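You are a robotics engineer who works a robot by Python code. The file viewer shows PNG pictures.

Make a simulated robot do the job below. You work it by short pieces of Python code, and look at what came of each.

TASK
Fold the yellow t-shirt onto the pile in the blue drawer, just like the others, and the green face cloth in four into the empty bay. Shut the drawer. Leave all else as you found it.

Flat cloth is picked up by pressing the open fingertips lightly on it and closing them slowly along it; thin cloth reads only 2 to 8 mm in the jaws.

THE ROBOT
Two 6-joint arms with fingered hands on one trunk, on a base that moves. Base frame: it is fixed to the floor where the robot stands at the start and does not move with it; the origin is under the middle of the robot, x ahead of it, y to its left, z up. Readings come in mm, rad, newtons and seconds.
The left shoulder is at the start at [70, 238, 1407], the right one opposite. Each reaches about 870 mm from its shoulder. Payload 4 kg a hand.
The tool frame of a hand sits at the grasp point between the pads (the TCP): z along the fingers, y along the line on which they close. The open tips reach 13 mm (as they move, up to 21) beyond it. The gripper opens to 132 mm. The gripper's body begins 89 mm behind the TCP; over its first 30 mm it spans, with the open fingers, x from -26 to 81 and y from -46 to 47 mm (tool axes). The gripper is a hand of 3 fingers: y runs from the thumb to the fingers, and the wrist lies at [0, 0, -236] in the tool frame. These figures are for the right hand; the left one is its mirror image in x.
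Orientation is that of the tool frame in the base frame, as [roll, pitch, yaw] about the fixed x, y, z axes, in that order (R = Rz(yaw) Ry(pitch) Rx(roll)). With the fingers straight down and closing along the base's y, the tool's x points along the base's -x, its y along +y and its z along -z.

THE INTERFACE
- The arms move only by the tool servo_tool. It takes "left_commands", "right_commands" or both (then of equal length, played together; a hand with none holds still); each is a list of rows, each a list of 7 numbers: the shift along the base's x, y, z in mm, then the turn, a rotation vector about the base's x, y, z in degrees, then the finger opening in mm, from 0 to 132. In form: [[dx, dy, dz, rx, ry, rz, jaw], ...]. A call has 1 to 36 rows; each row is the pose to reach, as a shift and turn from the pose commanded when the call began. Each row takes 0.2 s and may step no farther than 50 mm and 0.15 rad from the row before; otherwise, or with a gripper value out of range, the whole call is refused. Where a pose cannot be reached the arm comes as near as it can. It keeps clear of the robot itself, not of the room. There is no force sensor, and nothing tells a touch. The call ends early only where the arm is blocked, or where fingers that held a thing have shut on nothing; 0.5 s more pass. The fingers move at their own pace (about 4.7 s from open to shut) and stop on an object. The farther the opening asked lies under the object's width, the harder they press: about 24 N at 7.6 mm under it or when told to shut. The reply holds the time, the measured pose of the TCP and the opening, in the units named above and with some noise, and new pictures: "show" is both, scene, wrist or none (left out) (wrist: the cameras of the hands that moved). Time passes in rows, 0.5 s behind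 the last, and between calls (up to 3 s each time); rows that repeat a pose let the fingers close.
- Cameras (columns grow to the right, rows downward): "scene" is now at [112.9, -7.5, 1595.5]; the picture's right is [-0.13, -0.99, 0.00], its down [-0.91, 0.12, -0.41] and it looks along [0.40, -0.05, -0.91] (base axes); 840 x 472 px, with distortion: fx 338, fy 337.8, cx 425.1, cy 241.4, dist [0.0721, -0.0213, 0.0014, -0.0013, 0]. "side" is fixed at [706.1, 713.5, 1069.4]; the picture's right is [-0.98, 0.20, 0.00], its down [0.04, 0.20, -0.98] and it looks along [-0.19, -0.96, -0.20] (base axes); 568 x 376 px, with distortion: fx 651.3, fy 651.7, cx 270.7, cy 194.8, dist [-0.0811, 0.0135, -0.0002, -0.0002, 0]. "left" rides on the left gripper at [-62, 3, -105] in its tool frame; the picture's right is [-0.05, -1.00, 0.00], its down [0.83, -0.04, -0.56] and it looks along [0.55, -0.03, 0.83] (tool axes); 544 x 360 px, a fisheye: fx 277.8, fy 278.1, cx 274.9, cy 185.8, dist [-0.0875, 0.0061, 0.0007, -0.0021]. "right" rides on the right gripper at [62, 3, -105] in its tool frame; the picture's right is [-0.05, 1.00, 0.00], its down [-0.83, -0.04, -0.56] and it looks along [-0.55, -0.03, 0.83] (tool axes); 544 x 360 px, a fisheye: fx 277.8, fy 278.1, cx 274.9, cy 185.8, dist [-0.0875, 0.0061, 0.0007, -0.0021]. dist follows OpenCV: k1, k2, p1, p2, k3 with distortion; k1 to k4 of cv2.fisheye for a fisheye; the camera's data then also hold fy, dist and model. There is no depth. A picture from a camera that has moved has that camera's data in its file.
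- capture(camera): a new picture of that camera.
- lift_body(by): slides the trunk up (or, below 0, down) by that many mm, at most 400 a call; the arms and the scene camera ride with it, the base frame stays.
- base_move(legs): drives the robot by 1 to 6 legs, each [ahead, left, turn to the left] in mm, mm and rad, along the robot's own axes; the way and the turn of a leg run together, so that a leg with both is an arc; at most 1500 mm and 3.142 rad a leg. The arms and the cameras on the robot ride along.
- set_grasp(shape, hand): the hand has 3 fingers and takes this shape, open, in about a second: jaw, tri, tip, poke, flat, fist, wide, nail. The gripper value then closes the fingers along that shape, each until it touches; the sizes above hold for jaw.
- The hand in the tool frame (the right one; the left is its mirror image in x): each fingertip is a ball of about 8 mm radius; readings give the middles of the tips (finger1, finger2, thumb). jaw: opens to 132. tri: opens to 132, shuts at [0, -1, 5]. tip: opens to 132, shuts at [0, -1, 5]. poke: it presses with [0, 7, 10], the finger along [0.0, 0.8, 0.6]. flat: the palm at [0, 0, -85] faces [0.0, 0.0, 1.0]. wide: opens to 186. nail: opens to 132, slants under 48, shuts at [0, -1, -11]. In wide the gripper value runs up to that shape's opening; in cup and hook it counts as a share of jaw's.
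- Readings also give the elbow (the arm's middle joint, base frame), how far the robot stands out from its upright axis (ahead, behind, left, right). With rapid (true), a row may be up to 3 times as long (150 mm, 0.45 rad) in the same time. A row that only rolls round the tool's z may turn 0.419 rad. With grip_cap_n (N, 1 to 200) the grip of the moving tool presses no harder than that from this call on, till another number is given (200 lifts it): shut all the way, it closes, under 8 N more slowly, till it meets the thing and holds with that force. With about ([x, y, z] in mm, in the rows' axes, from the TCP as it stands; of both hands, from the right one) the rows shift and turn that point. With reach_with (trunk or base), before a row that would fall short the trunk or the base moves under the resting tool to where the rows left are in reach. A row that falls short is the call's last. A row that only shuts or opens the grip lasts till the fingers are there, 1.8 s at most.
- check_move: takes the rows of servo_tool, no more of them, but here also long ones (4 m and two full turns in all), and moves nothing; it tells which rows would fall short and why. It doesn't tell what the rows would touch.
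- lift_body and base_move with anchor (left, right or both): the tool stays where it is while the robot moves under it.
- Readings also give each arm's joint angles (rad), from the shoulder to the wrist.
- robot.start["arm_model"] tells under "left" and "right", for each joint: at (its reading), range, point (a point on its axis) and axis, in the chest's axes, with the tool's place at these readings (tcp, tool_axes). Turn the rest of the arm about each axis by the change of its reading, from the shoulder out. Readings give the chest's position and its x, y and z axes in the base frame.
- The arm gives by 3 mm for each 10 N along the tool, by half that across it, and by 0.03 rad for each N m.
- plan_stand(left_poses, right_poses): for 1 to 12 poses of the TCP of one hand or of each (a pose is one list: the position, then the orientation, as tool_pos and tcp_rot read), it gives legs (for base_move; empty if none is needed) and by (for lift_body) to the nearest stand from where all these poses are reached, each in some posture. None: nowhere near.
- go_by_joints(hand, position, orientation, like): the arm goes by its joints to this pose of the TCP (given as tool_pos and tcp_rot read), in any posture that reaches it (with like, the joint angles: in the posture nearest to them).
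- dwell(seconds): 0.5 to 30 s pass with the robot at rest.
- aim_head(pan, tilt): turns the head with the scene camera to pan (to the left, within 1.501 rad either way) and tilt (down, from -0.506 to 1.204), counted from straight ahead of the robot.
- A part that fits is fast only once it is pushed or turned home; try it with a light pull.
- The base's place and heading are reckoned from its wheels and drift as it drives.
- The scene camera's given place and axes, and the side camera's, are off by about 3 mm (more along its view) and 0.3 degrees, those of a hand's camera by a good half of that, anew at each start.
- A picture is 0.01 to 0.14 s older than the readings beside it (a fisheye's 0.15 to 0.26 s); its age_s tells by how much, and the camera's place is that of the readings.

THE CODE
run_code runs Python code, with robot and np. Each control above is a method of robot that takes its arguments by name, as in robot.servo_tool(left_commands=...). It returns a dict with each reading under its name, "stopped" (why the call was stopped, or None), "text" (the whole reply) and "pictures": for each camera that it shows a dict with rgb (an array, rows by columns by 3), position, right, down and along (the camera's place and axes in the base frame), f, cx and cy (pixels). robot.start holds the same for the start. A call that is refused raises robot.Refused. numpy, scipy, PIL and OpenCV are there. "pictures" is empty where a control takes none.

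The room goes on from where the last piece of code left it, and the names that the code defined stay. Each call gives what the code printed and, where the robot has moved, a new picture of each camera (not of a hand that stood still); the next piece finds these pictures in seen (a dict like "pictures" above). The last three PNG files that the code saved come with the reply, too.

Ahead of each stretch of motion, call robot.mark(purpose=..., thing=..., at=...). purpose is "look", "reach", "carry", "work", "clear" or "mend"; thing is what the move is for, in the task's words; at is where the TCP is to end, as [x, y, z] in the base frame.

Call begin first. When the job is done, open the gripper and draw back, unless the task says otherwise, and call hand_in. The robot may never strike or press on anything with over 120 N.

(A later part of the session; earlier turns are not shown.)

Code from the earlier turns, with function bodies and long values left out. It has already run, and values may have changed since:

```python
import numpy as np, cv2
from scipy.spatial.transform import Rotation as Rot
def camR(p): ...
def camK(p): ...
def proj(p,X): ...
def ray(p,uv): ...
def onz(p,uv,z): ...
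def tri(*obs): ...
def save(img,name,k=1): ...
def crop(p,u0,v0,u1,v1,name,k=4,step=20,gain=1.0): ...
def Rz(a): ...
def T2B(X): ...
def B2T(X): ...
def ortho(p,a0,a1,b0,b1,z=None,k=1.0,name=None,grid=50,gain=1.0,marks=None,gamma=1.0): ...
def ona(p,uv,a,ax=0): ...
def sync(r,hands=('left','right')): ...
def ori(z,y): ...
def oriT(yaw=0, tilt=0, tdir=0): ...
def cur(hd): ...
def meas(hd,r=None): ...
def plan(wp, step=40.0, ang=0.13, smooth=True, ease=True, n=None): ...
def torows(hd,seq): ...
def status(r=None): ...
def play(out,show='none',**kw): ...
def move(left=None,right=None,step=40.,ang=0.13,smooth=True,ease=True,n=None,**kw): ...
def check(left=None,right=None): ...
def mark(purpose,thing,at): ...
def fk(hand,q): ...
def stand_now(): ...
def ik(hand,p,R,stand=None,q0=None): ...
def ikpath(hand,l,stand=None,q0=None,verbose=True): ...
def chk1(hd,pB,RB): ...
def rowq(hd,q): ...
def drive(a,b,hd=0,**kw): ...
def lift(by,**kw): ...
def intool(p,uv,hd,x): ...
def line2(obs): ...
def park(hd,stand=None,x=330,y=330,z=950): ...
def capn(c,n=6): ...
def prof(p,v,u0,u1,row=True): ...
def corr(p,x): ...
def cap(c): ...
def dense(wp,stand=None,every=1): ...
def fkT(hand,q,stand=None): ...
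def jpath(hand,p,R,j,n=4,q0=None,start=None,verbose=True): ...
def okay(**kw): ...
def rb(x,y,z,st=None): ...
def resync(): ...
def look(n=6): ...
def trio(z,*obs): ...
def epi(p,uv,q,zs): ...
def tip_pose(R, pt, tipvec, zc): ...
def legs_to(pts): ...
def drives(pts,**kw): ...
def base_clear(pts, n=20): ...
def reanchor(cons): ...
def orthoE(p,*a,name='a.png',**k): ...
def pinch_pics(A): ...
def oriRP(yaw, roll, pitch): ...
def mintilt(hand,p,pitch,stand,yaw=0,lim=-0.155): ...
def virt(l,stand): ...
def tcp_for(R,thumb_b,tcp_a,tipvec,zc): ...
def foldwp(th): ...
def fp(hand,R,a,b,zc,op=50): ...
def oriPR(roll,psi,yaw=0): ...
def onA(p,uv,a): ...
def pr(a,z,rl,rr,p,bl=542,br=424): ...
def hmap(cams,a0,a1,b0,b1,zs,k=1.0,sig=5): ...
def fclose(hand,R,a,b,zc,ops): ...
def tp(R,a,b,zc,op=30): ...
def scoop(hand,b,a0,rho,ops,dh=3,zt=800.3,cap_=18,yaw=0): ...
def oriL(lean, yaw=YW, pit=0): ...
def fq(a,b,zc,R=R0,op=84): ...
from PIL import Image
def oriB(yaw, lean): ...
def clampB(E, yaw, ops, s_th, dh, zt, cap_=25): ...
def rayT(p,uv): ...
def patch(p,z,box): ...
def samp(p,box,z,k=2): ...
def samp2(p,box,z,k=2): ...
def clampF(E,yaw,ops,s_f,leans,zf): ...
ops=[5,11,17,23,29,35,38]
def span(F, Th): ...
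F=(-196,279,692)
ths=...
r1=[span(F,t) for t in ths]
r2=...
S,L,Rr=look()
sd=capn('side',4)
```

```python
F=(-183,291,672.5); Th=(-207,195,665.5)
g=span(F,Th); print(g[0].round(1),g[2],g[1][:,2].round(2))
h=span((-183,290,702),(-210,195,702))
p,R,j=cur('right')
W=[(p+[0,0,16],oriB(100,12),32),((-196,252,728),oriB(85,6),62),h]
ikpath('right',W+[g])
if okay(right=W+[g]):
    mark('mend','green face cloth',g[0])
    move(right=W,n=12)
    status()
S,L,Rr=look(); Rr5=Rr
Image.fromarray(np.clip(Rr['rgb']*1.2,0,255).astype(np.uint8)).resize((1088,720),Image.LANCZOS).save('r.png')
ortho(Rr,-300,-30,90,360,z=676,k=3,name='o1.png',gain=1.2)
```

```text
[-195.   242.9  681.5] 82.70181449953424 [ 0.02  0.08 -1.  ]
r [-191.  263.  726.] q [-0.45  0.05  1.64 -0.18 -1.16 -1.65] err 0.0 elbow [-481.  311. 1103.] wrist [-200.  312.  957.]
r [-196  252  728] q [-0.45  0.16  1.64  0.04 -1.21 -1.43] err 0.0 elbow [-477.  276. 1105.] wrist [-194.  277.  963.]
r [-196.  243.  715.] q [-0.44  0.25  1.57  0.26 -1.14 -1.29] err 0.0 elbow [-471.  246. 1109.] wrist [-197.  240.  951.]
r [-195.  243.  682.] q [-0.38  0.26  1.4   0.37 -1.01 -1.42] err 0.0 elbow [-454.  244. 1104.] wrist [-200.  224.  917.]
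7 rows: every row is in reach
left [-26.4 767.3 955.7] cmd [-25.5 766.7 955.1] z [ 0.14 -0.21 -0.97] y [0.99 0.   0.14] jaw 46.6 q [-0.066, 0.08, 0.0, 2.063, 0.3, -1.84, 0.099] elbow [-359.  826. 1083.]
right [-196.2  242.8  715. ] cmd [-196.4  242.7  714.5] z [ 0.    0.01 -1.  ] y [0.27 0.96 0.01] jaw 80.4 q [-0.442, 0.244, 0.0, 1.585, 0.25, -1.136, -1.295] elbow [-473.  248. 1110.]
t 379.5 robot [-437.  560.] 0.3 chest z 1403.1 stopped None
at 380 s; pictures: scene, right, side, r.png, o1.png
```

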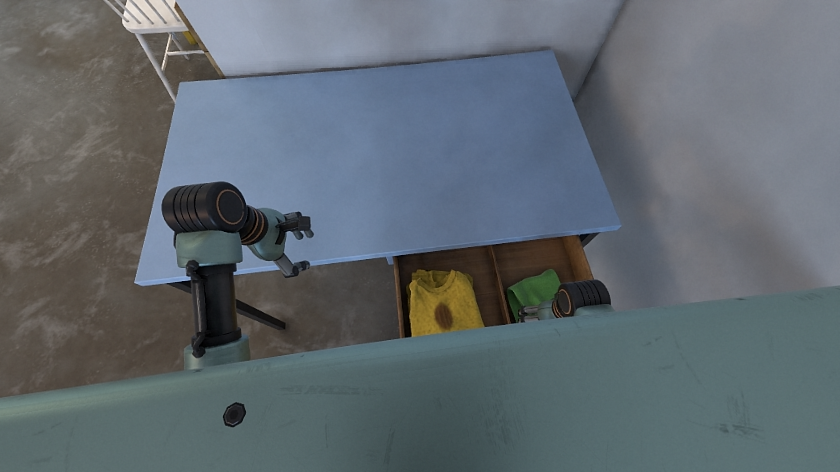

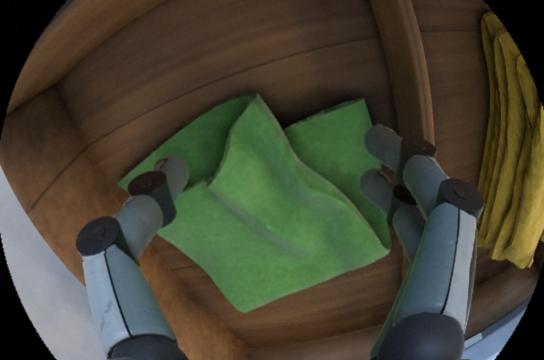

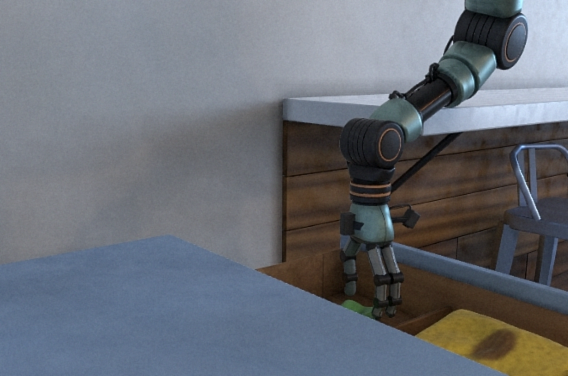

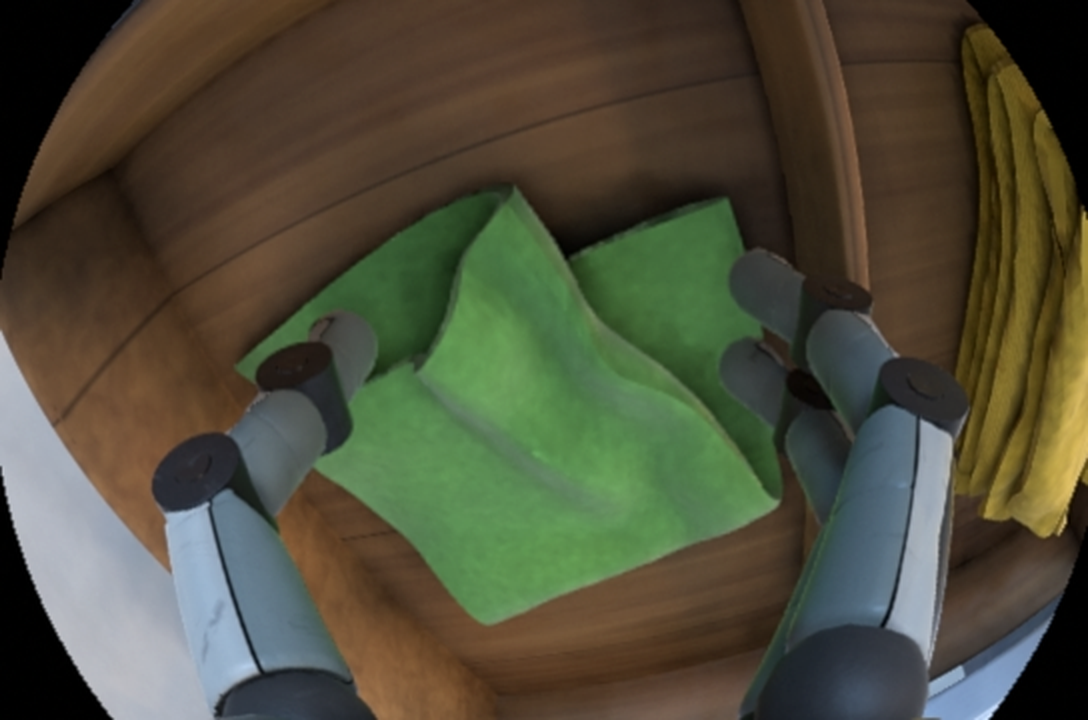

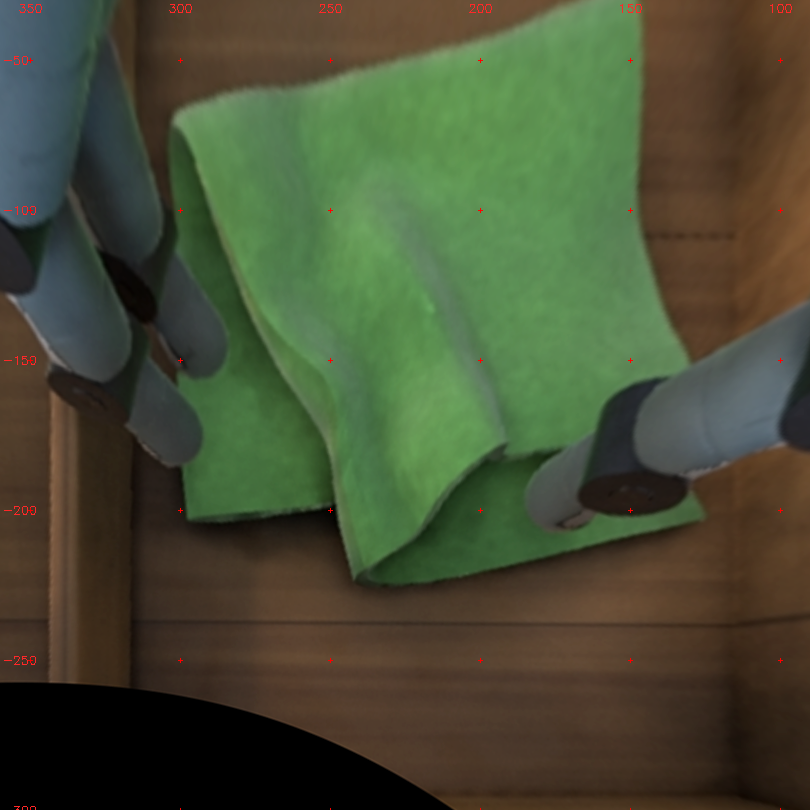

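```python
F=(-183,290,672.5)
seq=[span((-183,290,688),(-209,195,684)),span((-183,290,677),(-208.5,195,670)),span(F,(-208.5,195,665.5))]
for k in range(1,7): seq.append(span(F,(-208.5+0.2*k,195+5.2*k,665.5)))
print([round(s[2],1) for s in seq])
play({'right':seq})
status()
S,L,Rr=look()
Image.fromarray(np.clip(Rr['rgb']*1.2,0,255).astype(np.uint8)).resize((1088,720),Image.LANCZOS).save('r.png')
ortho(Rr,-300,-30,90,360,z=680,k=3,name='o1.png',gain=1.2)
```

```text
[np.float64(82.1), np.float64(82.1), np.float64(82.1), np.float64(77.1), np.float64(72.0), np.float64(67.0), np.float64(62.0), np.float64(57.1), np.float64(52.1)]
left [-26.5 767.7 955.7] cmd [-25.5 766.7 955.1] z [ 0.14 -0.21 -0.97] y [0.99 0.   0.14] jaw 46.6 q [-0.066, 0.08, 0.0, 2.063, 0.3, -1.84, 0.099] elbow [-359.  826. 1083.]
right [-194.2  258.1  683.3] cmd [-195.2  257.8  681.5] z [ 0.04  0.11 -0.99] y [0.35 0.93 0.12] jaw 52.0 q [-0.4, 0.237, 0.0, 1.429, 0.384, -0.997, -1.314] elbow [-461.  250. 1105.]
t 381.8 robot [-437.  560.] 0.3 chest z 1403.2 stopped None
at 382 s; pictures: scene, right, side, r.png, o1.png
```

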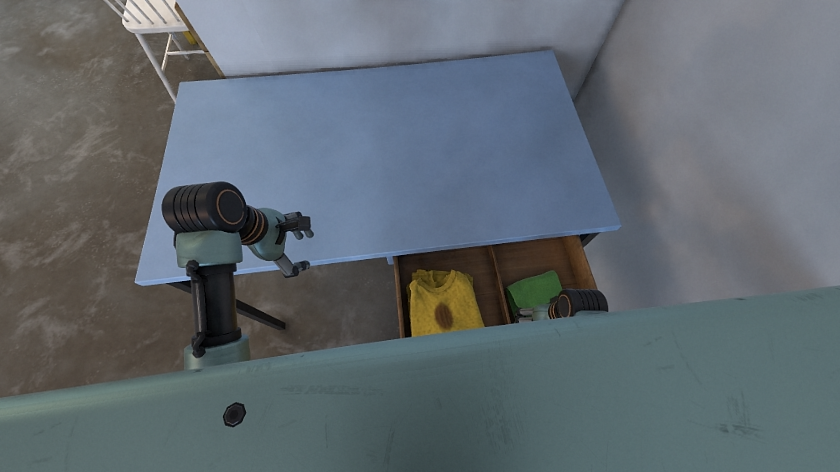

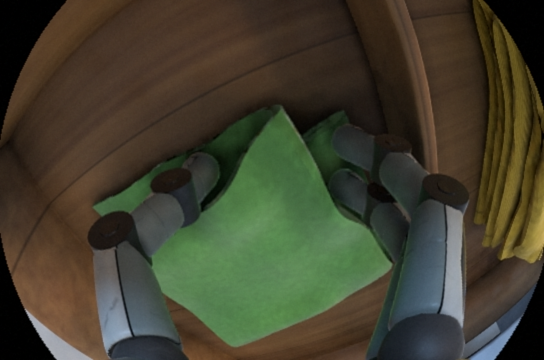

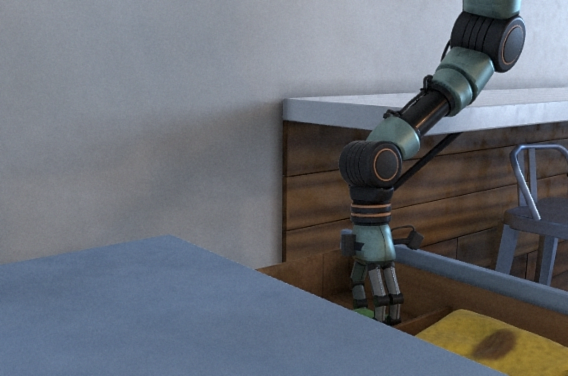

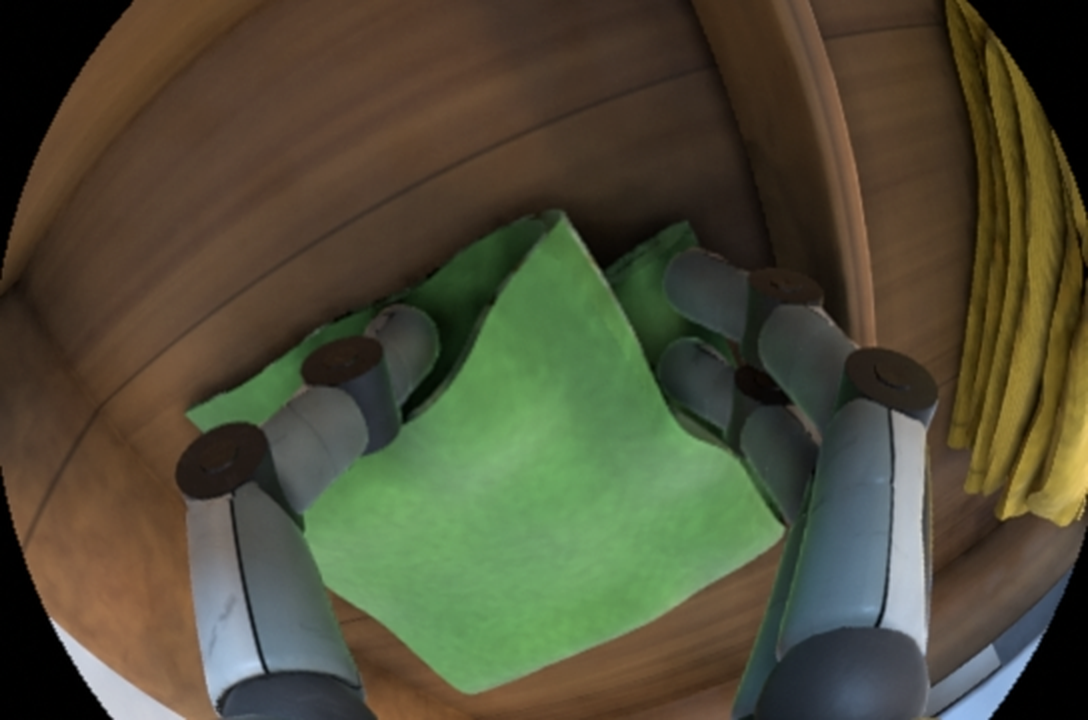

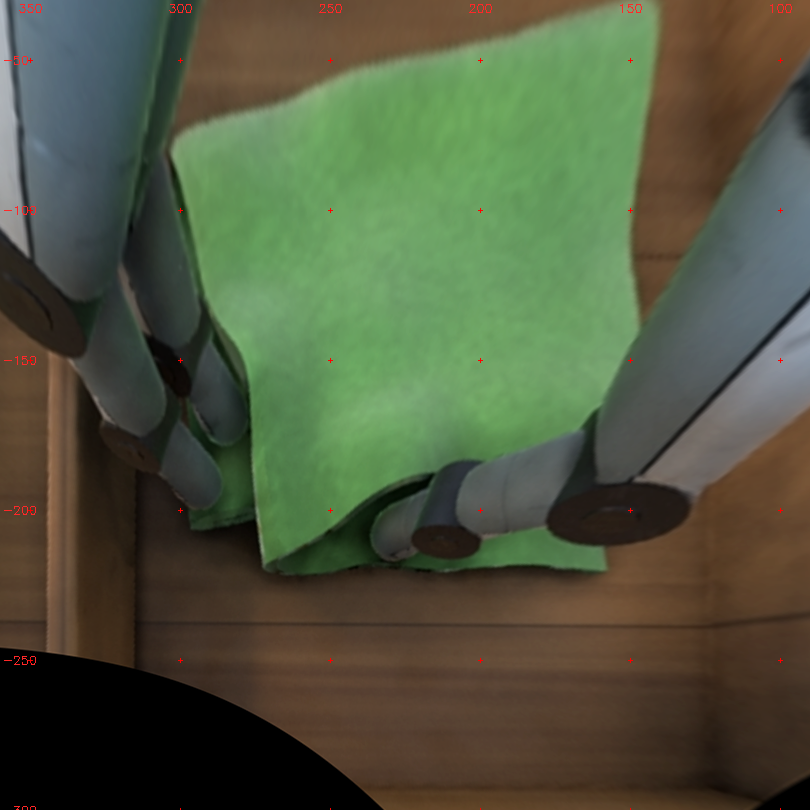

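```python
p,R,j=cur('right')
W=[(p+[-2,0,12],R,j+4),(p+[-2,-2,45],R,j+12),((-178,240,775),oriB(74,0),78)]
if okay(right=W):
    mark('clear','green face cloth',W[-1][0])
    move(right=W,step=22)
    status()
S,L,Rr=look(); Rr6=Rr; S6=S
Image.fromarray(np.clip(Rr['rgb']*1.2,0,255).astype(np.uint8)).resize((1088,720),Image.LANCZOS).save('r.png')
ortho(Rr,-300,-0,90,360,z=682,k=3,name='o1.png',gain=1.2)
ortho(S,-200,10,90,360,z=682,k=3,name='o2.png',gain=1.6)
```

```text
4 rows: every row is in reach
left [-26.4 767.2 955.7] cmd [-25.5 766.7 955.1] z [ 0.14 -0.21 -0.97] y [0.99 0.   0.14] jaw 46.6 q [-0.066, 0.08, 0.0, 2.063, 0.3, -1.84, 0.099] elbow [-359.  826. 1083.]
right [-178.2  240.7  774.9] cmd [-178.  240.  775.] z [ 0. -0. -1.] y [ 0.28  0.96 -0.  ] jaw 77.5 q [-0.468, 0.307, 0.0, 1.799, 0.281, -1.319, -1.22] elbow [-479.  228. 1117.]
t 384.0 robot [-437.  560.] 0.3 chest z 1403.1 stopped None
at 384 s; pictures: scene, right, side, r.png, o1.png, o2.png
```

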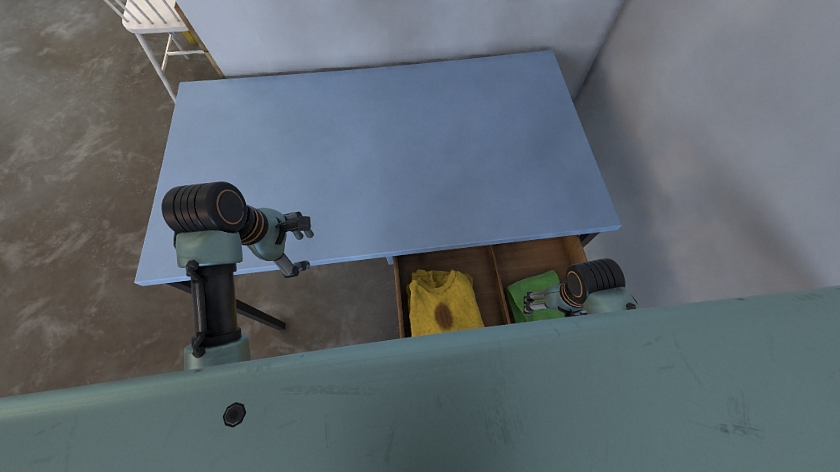

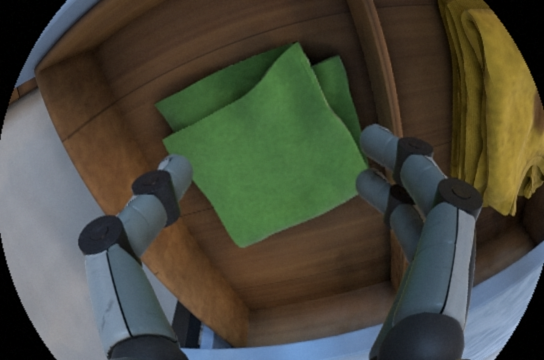

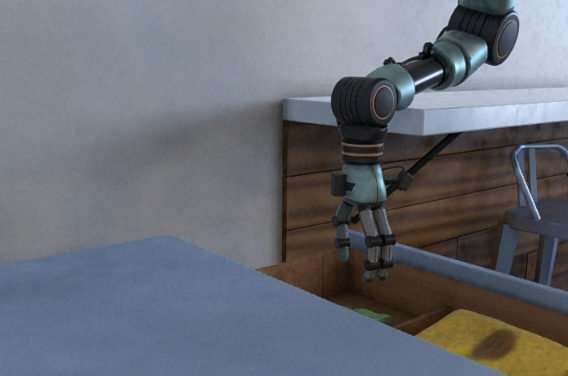

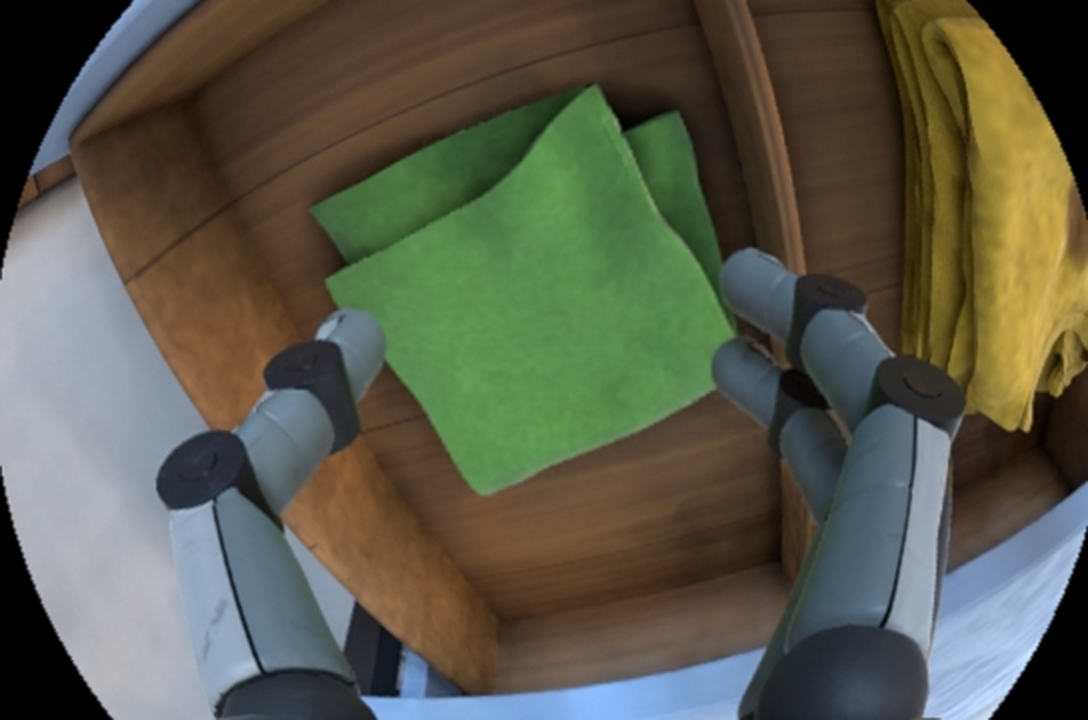

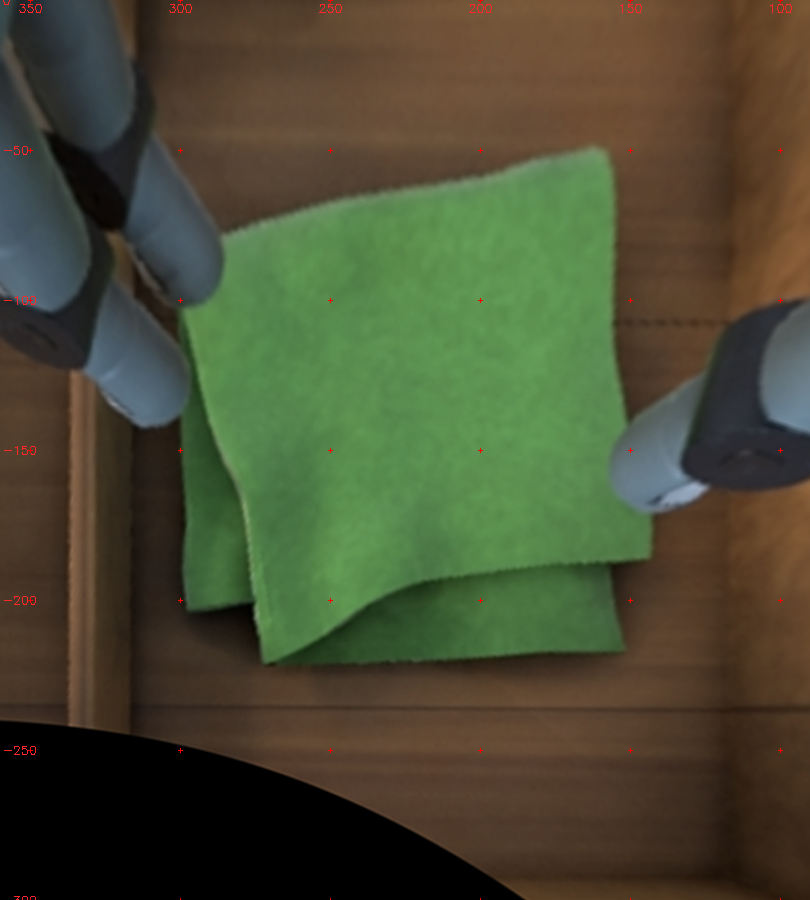

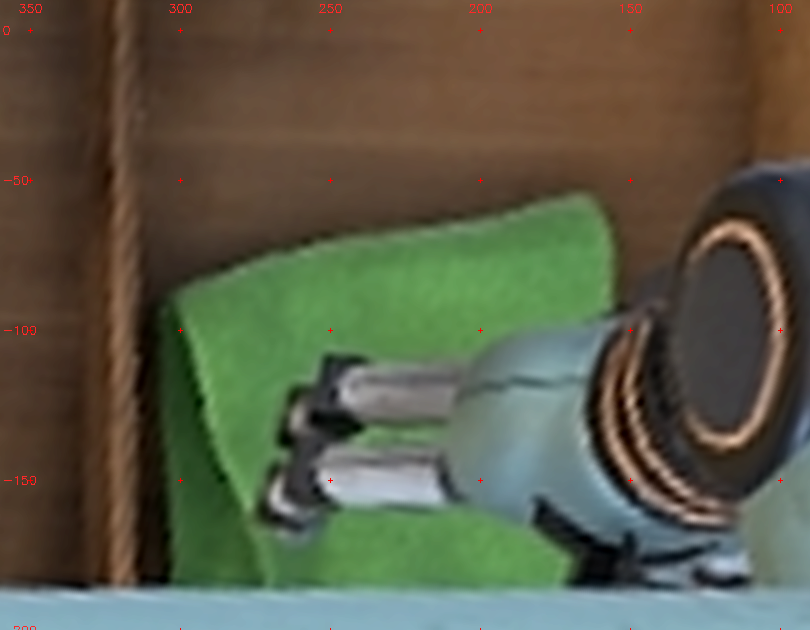

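```python
def oriP(pit,yaw=90): return Rot.from_euler('y',-pit,degrees=True).as_matrix()@oriT(yaw)
print(oriP(45).round(2))
ikpath('right',[((-178,270,830),oriP(8,80),50)])
for st in [(-580,560,0,1403),(-600,560,0,1403)]:
    print(st)
    ikpath('right',[((-178+st[0]+437,270,830),oriP(8,80),50),((-375,320,815),oriP(25,86),30),((-372,350,765),oriP(40),14),((-352,350,744),oriP(42),12),((-180,350,744),oriP(45),12),((-15,350,744),oriP(48),12),((-90,350,790),oriP(40),60)],stand=st)
```

```text
[[-0.71  0.    0.71]
 [ 0.    1.    0.  ]
 [-0.71  0.   -0.71]]
r [-178  270  830] q [-0.61  0.29  2.06  0.22 -1.3  -1.25] err 0.0 elbow [-518.  234. 1134.] wrist [-211.  270. 1064.]
(-580, 560, 0, 1403)
r [-321  270  830] q [-0.6   0.27  2.06  0.2  -1.31 -1.27] err 0.0 elbow [-662.  238. 1131.] wrist [-354.  270. 1064.]
r [-375  320  815] q [-0.92  0.01  2.07  0.   -0.71 -1.49] err 0.0 elbow [-750.  319. 1186.] wrist [-475.  320. 1029.]
r [-372  350  765] q [-0.88 -0.09  1.73  0.   -0.15 -1.67] err 0.0 elbow [-740.  352. 1177.] wrist [-524.  350.  946.]
r [-352  350  744] q [-0.79 -0.08  1.61 -0.05 -0.08 -1.61] err 0.0 elbow [-719.  348. 1158.] wrist [-510.  350.  920.]
r [-180  350  744] q [-0.38 -0.07  1.42 -0.11 -0.26 -1.53] err 0.0 elbow [-605.  345. 1096.] wrist [-347.  350.  911.]
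r [-15 350 744] q [ 0.11 -0.05  0.92 -0.2  -0.2  -1.41] err 0.0 elbow [-446.  339. 1089.] wrist [-191.  350.  902.]
r [-90 350 790] q [-0.17 -0.07  1.47 -0.08 -0.6  -1.56] err 0.0 elbow [-538.  346. 1083.] wrist [-242.  350.  971.]
(-600, 560, 0, 1403)
r [-341  270  830] q [-0.6   0.27  2.06  0.2  -1.31 -1.27] err 0.0 elbow [-682.  238. 1131.] wrist [-374.  270. 1064.]
r [-375  320  815] q [-0.87  0.01  2.06  0.   -0.76 -1.49] err 0.0 elbow [-757.  319. 1173.] wrist [-475.  320. 1029.]
r [-372  350  765] q [-0.84 -0.09  1.73 -0.02 -0.19 -1.65] err 0.0 elbow [-750.  352. 1168.] wrist [-524.  350.  946.]
r [-352  350  744] q [-0.75 -0.08  1.6  -0.06 -0.12 -1.59] err 0.0 elbow [-729.  348. 1149.] wrist [-510.  350.  920.]
r [-180  350  744] q [-0.33 -0.07  1.39 -0.11 -0.28 -1.53] err 0.0 elbow [-608.  344. 1091.] wrist [-347.  350.  911.]
r [-15 350 744] q [ 0.19 -0.05  0.81 -0.23 -0.17 -1.37] err 0.0 elbow [-442.  338. 1095.] wrist [-191.  350.  902.]
r [-90 350 790] q [-0.11 -0.07  1.42 -0.08 -0.61 -1.55] err 0.0 elbow [-539.  345. 1082.] wrist [-242.  350.  971.]
at 384 s; pictures: none, as the robot has not moved
```

```python
W=[((-178,275,828),oriP(8,80),55)]
mark('reach','blue drawer',(-352,350,744))
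if okay(right=W):
    move(right=W,step=30)
    drive(-585,560,0); resync()
S,L,Rr=look(); S7=S; Rr7=Rr
ortho(S,-60,700,-60,1260,z=801,k=1,name='o1.png',gain=1.2)
ortho(S,-400,40,40,680,z=745,k=2,name='o2.png',gain=1.5)
Image.fromarray(np.clip(Rr['rgb']*1.2,0,255).astype(np.uint8)).resize((1088,720),Image.LANCZOS).save('r.png')
```

```text
2 rows: every row is in reach
left [-177.4  766.5  956.4] cmd [-177.4  766.5  956.4] z [ 0.14 -0.21 -0.97] y [ 0.99 -0.    0.14] jaw 46.6 q [-0.068, 0.08, 0.0, 2.063, 0.3, -1.84, 0.099] elbow [-509.  827. 1083.]
right [-330.2  275.   828.4] cmd [-330.2  275.   828.4] z [ 0.14 -0.   -0.99] y [0.18 0.98 0.02] jaw 54.4 q [-0.606, 0.25, 0.0, 2.063, 0.185, -1.309, -1.271] elbow [-670.  247. 1131.]
t 387.1 robot [-585.  565.] -0.1 chest z 1403.2 stopped None
resync left [0.7 0.  0.1] 0.05
resync right [-0.   0.1  0.1] 0.06
at 387 s; pictures: scene, right, left, side, o1.png, o2.png, r.png
```

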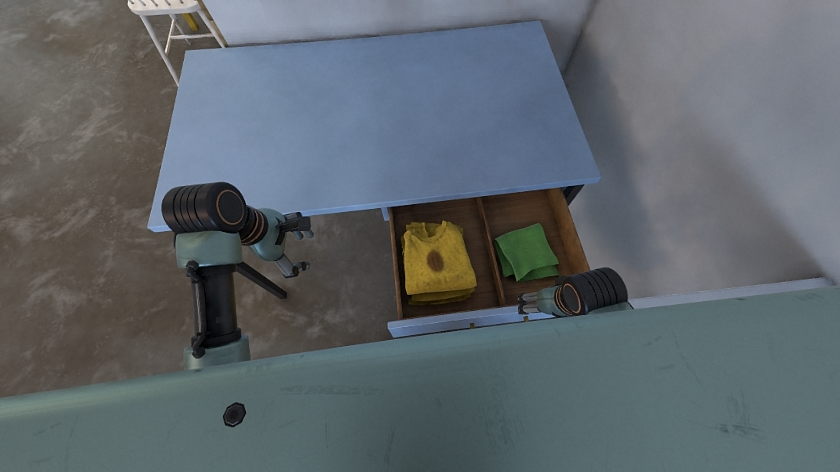

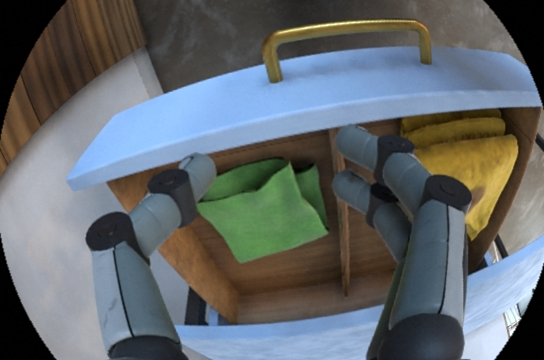

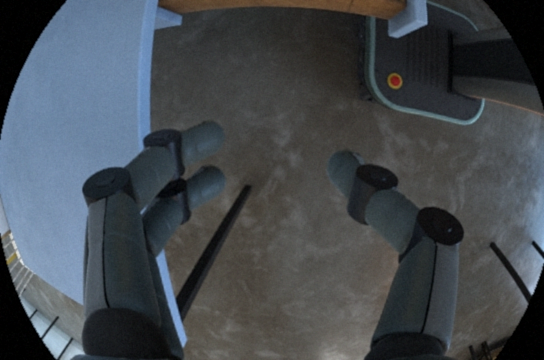

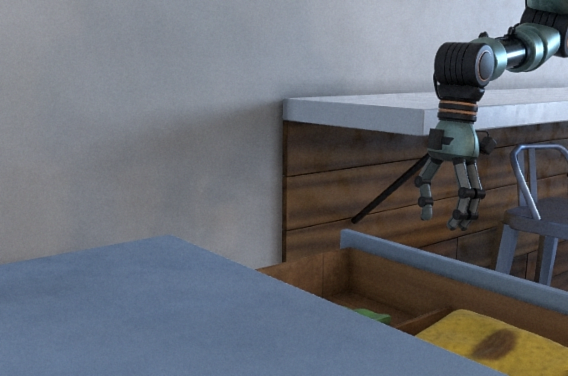

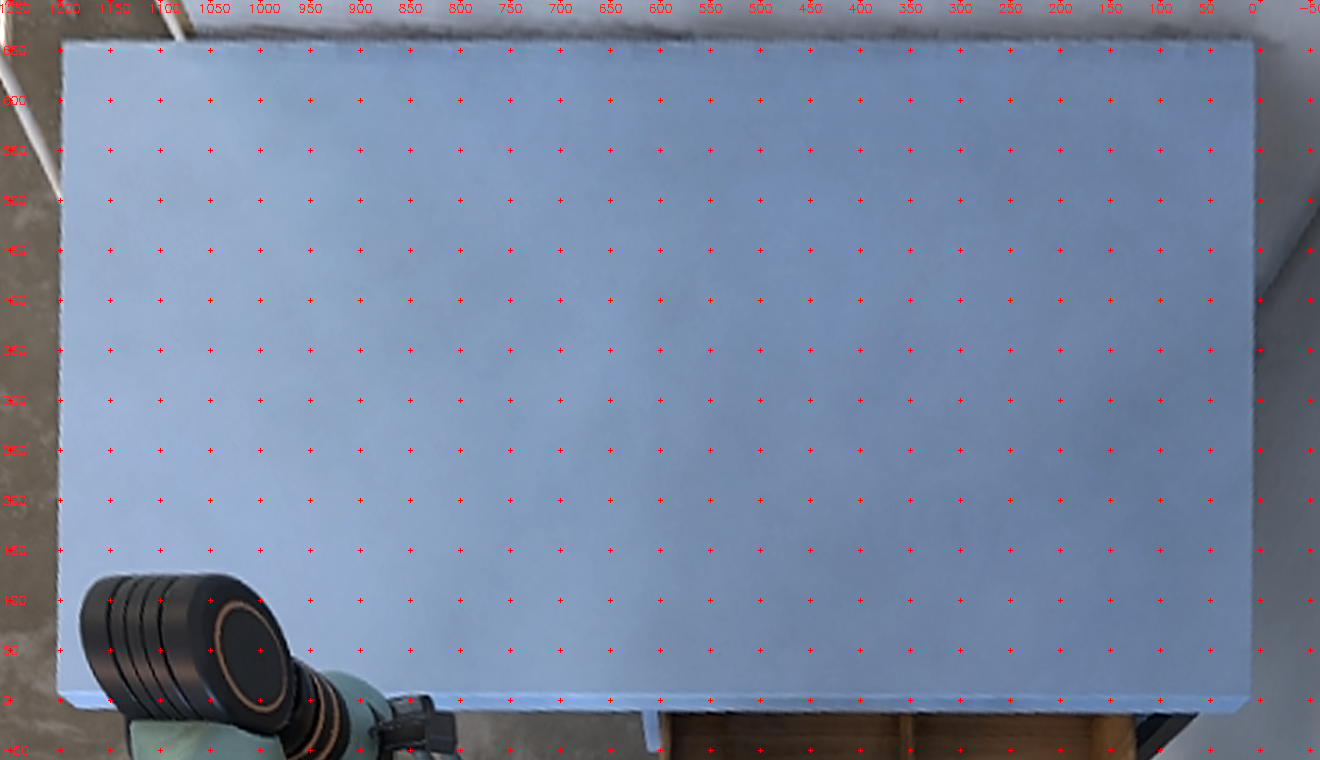

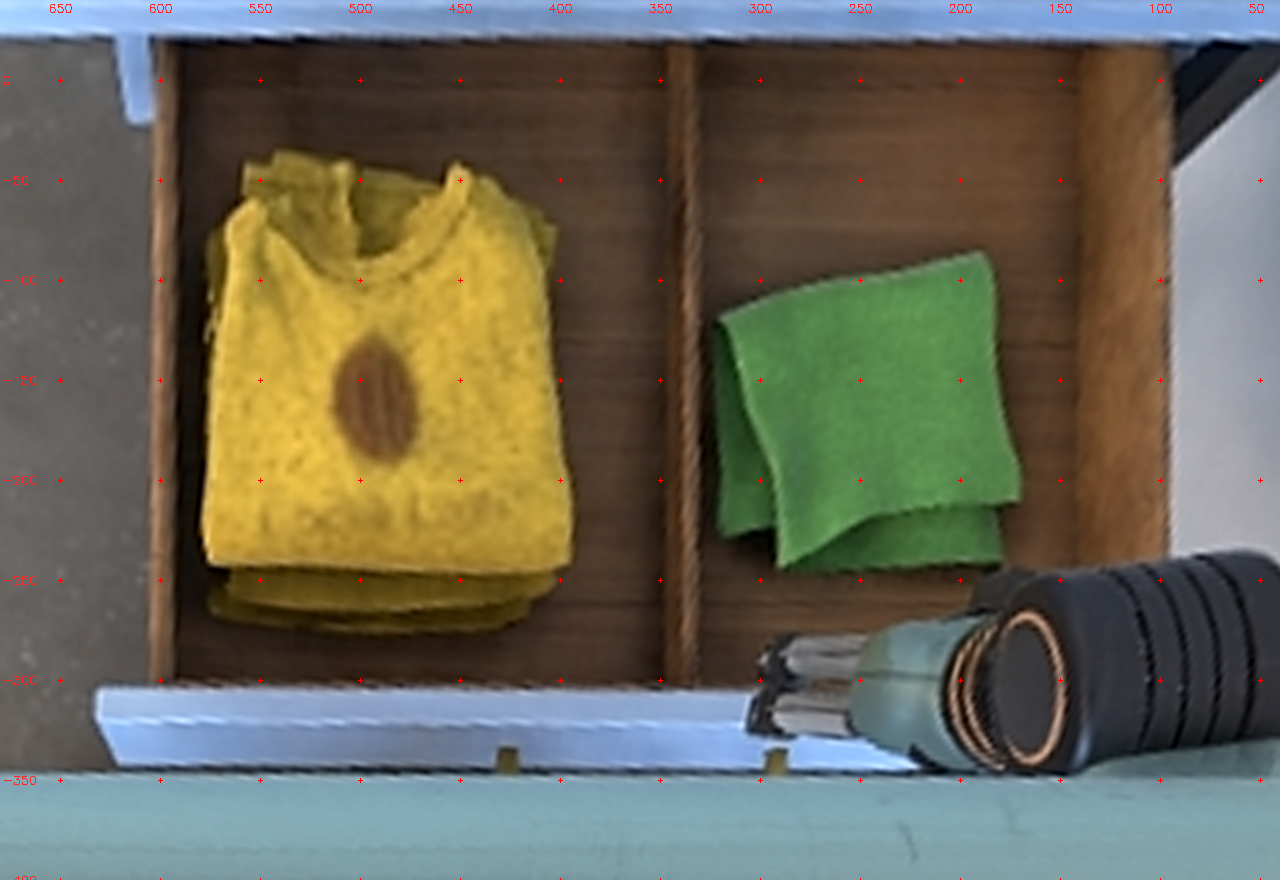

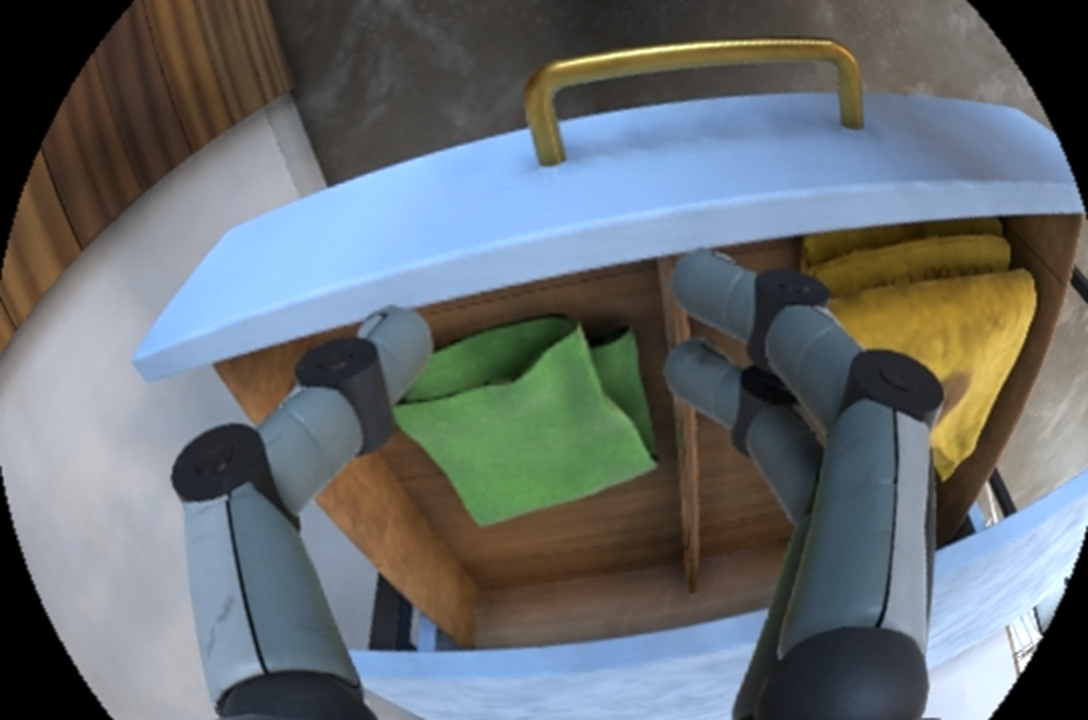

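```python
print('scene cam',B2T(S['position']).round())
for nm,(pp,uv,z) in {'top outer edge (wrist)':(Rr,(330,102),771),'top inner edge (wrist)':(Rr,(330,127),771),'top outer 2':(Rr,(430,90),771)}.items():
    print(nm,B2T(onz(pp,uv,z)[0]).round(1))
for nm,u1,u2 in [('left post root',(471.5,324),(426.5,63)),('right post root',(525,318),(275.5,81))]:
    X,e=tri((S,u1),(Rr,u2)); print(nm,B2T(X).round(1),e)
crop(S,360,190,440,345,'s.png',k=7,gain=1.3,step=10)
crop(L,120,0,240,80,'l.png',k=8,gain=1.8,step=10)
p0=robot.start['pictures']; print(p0.keys())
Image.fromarray(p0['scene']['rgb'].astype(np.uint8)).resize((1260,708),Image.LANCZOS).save('start.png')
```

```text
scene cam [-478.  557. 1591.]
top outer edge (wrist) [-329.5  311.3  771. ]
top inner edge (wrist) [-311.6  308.9  771. ]
top outer 2 [-329.   384.3  771. ]
left post root [-328.6  419.9  707. ] [2.3, 2.3]
right post root [-331.2  280.2  710.1] [3.1, 3.1]
dict_keys(['scene', 'right', 'left', 'side'])
at 387 s; pictures: s.png, l.png, start.png
```

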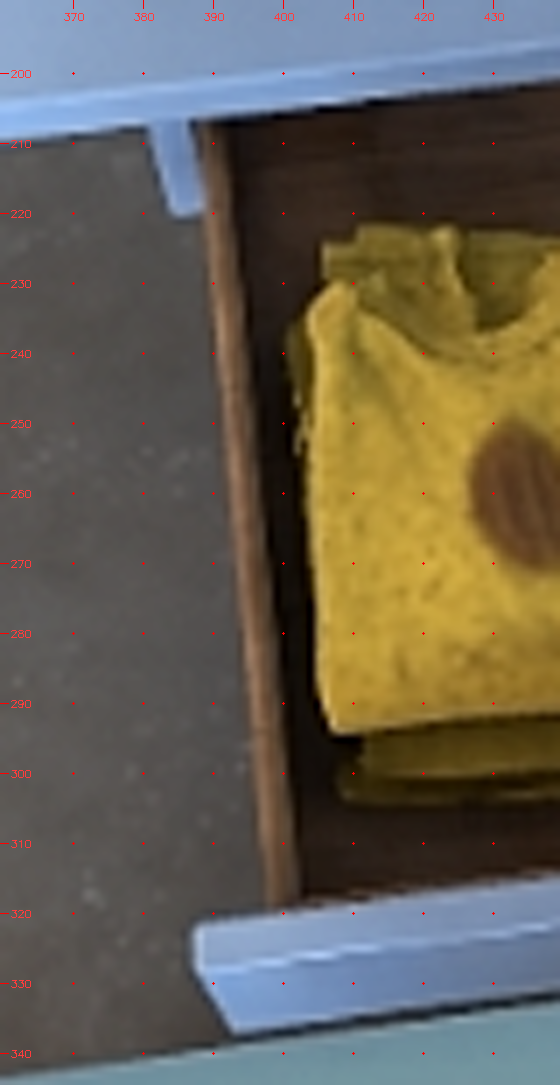

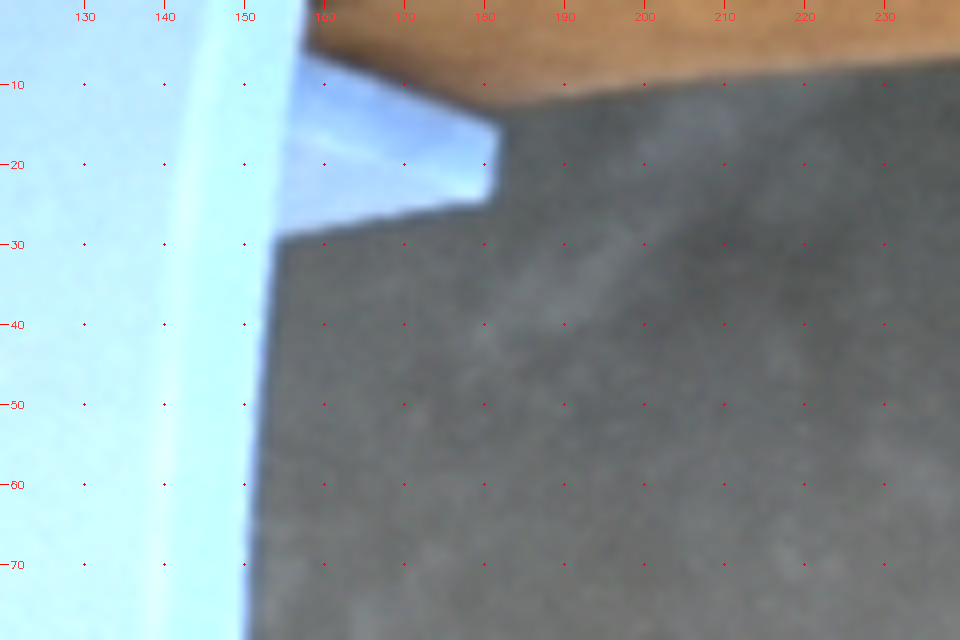

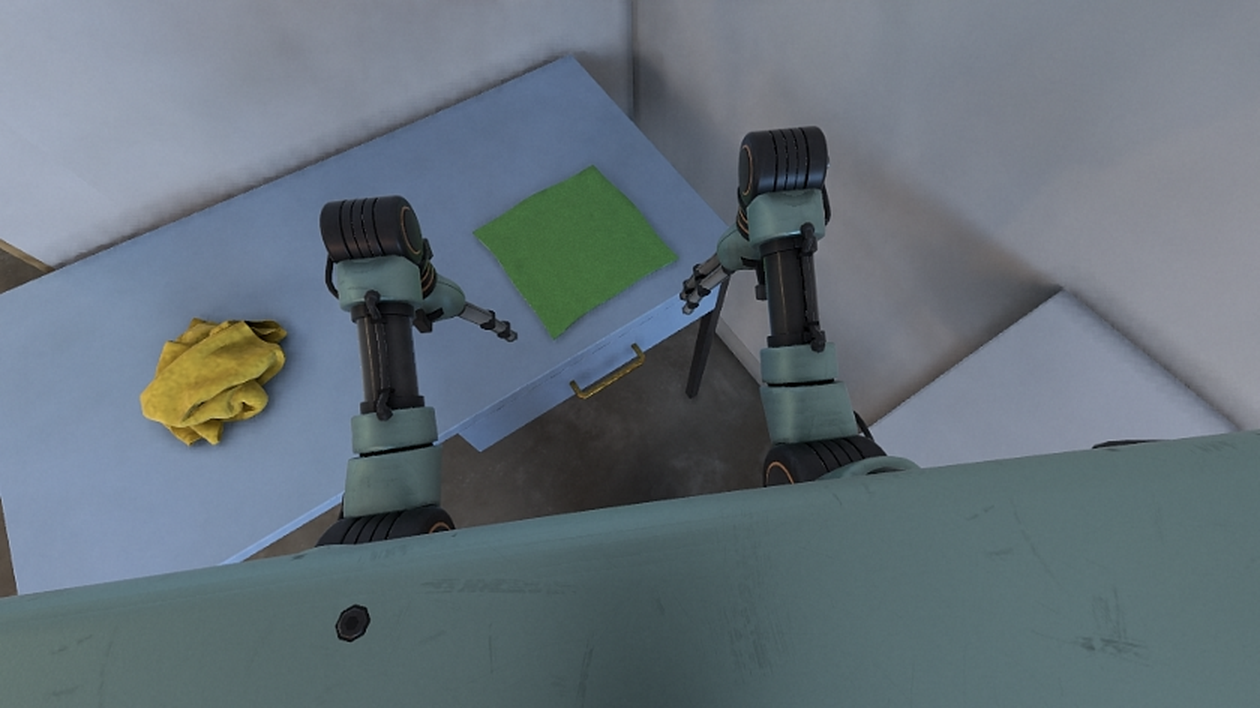

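```python
W1=[((-362,303,814),oriP(18,85),38),((-378,330,778),oriP(27),20),((-368,338,750),oriP(30),12),((-353,338,745),oriP(30),12)]
W2=[((-190,338,745),oriP(33),12),((-32,338,745),oriP(38),12)]
ikpath('right',W1+W2)
if okay(right=W1+W2):
    mark('reach','blue drawer',W1[-1][0])
    move(right=W1,n=9)
    status()
    mark('work','blue drawer',(-14,338,745))
    move(right=W2,step=20)
    status()
S,L,Rr=look()
Image.fromarray(np.clip(Rr['rgb']*1.0,0,255).astype(np.uint8)).resize((1088,720),Image.LANCZOS).save('r.png')
crop(S,360,160,620,280,'s.png',k=5,gain=1.2)
crop(L,100,0,260,100,'l.png',k=6,gain=1.3,step=10)
```

```text
r [-362  303  814] q [-0.79  0.11  2.07  0.06 -0.96 -1.42] err 0.0 elbow [-728.  289. 1159.] wrist [-435.  303. 1039.]
r [-378  330  778] q [-0.86 -0.02  1.91 -0.01 -0.58 -1.58] err 0.0 elbow [-744.  332. 1171.] wrist [-485.  330.  989.]
r [-368  338  750] q [-0.8  -0.04  1.76 -0.02 -0.45 -1.59] err 0.0 elbow [-729.  340. 1158.] wrist [-486.  338.  955.]
r [-353  338  745] q [-0.75 -0.04  1.73 -0.03 -0.46 -1.59] err 0.0 elbow [-718.  339. 1149.] wrist [-471.  338.  950.]
r [-190  338  745] q [-0.34 -0.04  1.51 -0.04 -0.6  -1.57] err 0.0 elbow [-599.  337. 1091.] wrist [-319.  338.  943.]
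r [-32 338 745] q [ 0.12 -0.03  1.01 -0.05 -0.48 -1.54] err 0.0 elbow [-452.  333. 1090.] wrist [-178.  338.  931.]
14 rows: every row is in reach
left [-175.6  766.6  955.8] cmd [-176.7  766.2  956.5] z [ 0.14 -0.21 -0.97] y [ 0.99 -0.    0.14] jaw 46.6 q [-0.066, 0.08, 0.0, 2.063, 0.3, -1.84, 0.099] elbow [-508.  827. 1083.]
right [-352.1  337.8  745. ] cmd [-353.  338.  745.] z [ 0.5   0.   -0.87] y [-0.  1.  0.] jaw 13.0 q [-0.759, -0.04, 0.0, 1.738, -0.019, -0.456, -1.595] elbow [-716.  339. 1151.]
t 389.4 robot [-585.  565.] -0.1 chest z 1403.1 stopped None
left [-175.5  766.7  955.8] cmd [-176.7  766.2  956.5] z [ 0.14 -0.21 -0.97] y [ 0.99 -0.    0.14] jaw 46.6 q [-0.07, 0.08, 0.0, 2.066, 0.3, -1.84, 0.099] elbow [-509.  827. 1083.]
right [-31.3 338.  744.6] cmd [-32. 338. 745.] z [ 0.62  0.   -0.79] y [-0.01  1.   -0.  ] jaw 12.9 q [0.108, -0.026, 0.0, 1.042, -0.04, -0.485, -1.555] elbow [-453.  333. 1088.]
t 393.6 robot [-585.  565.] -0.1 chest z 1403.1 stopped None
at 394 s; pictures: scene, right, side, r.png, s.png, l.png
```

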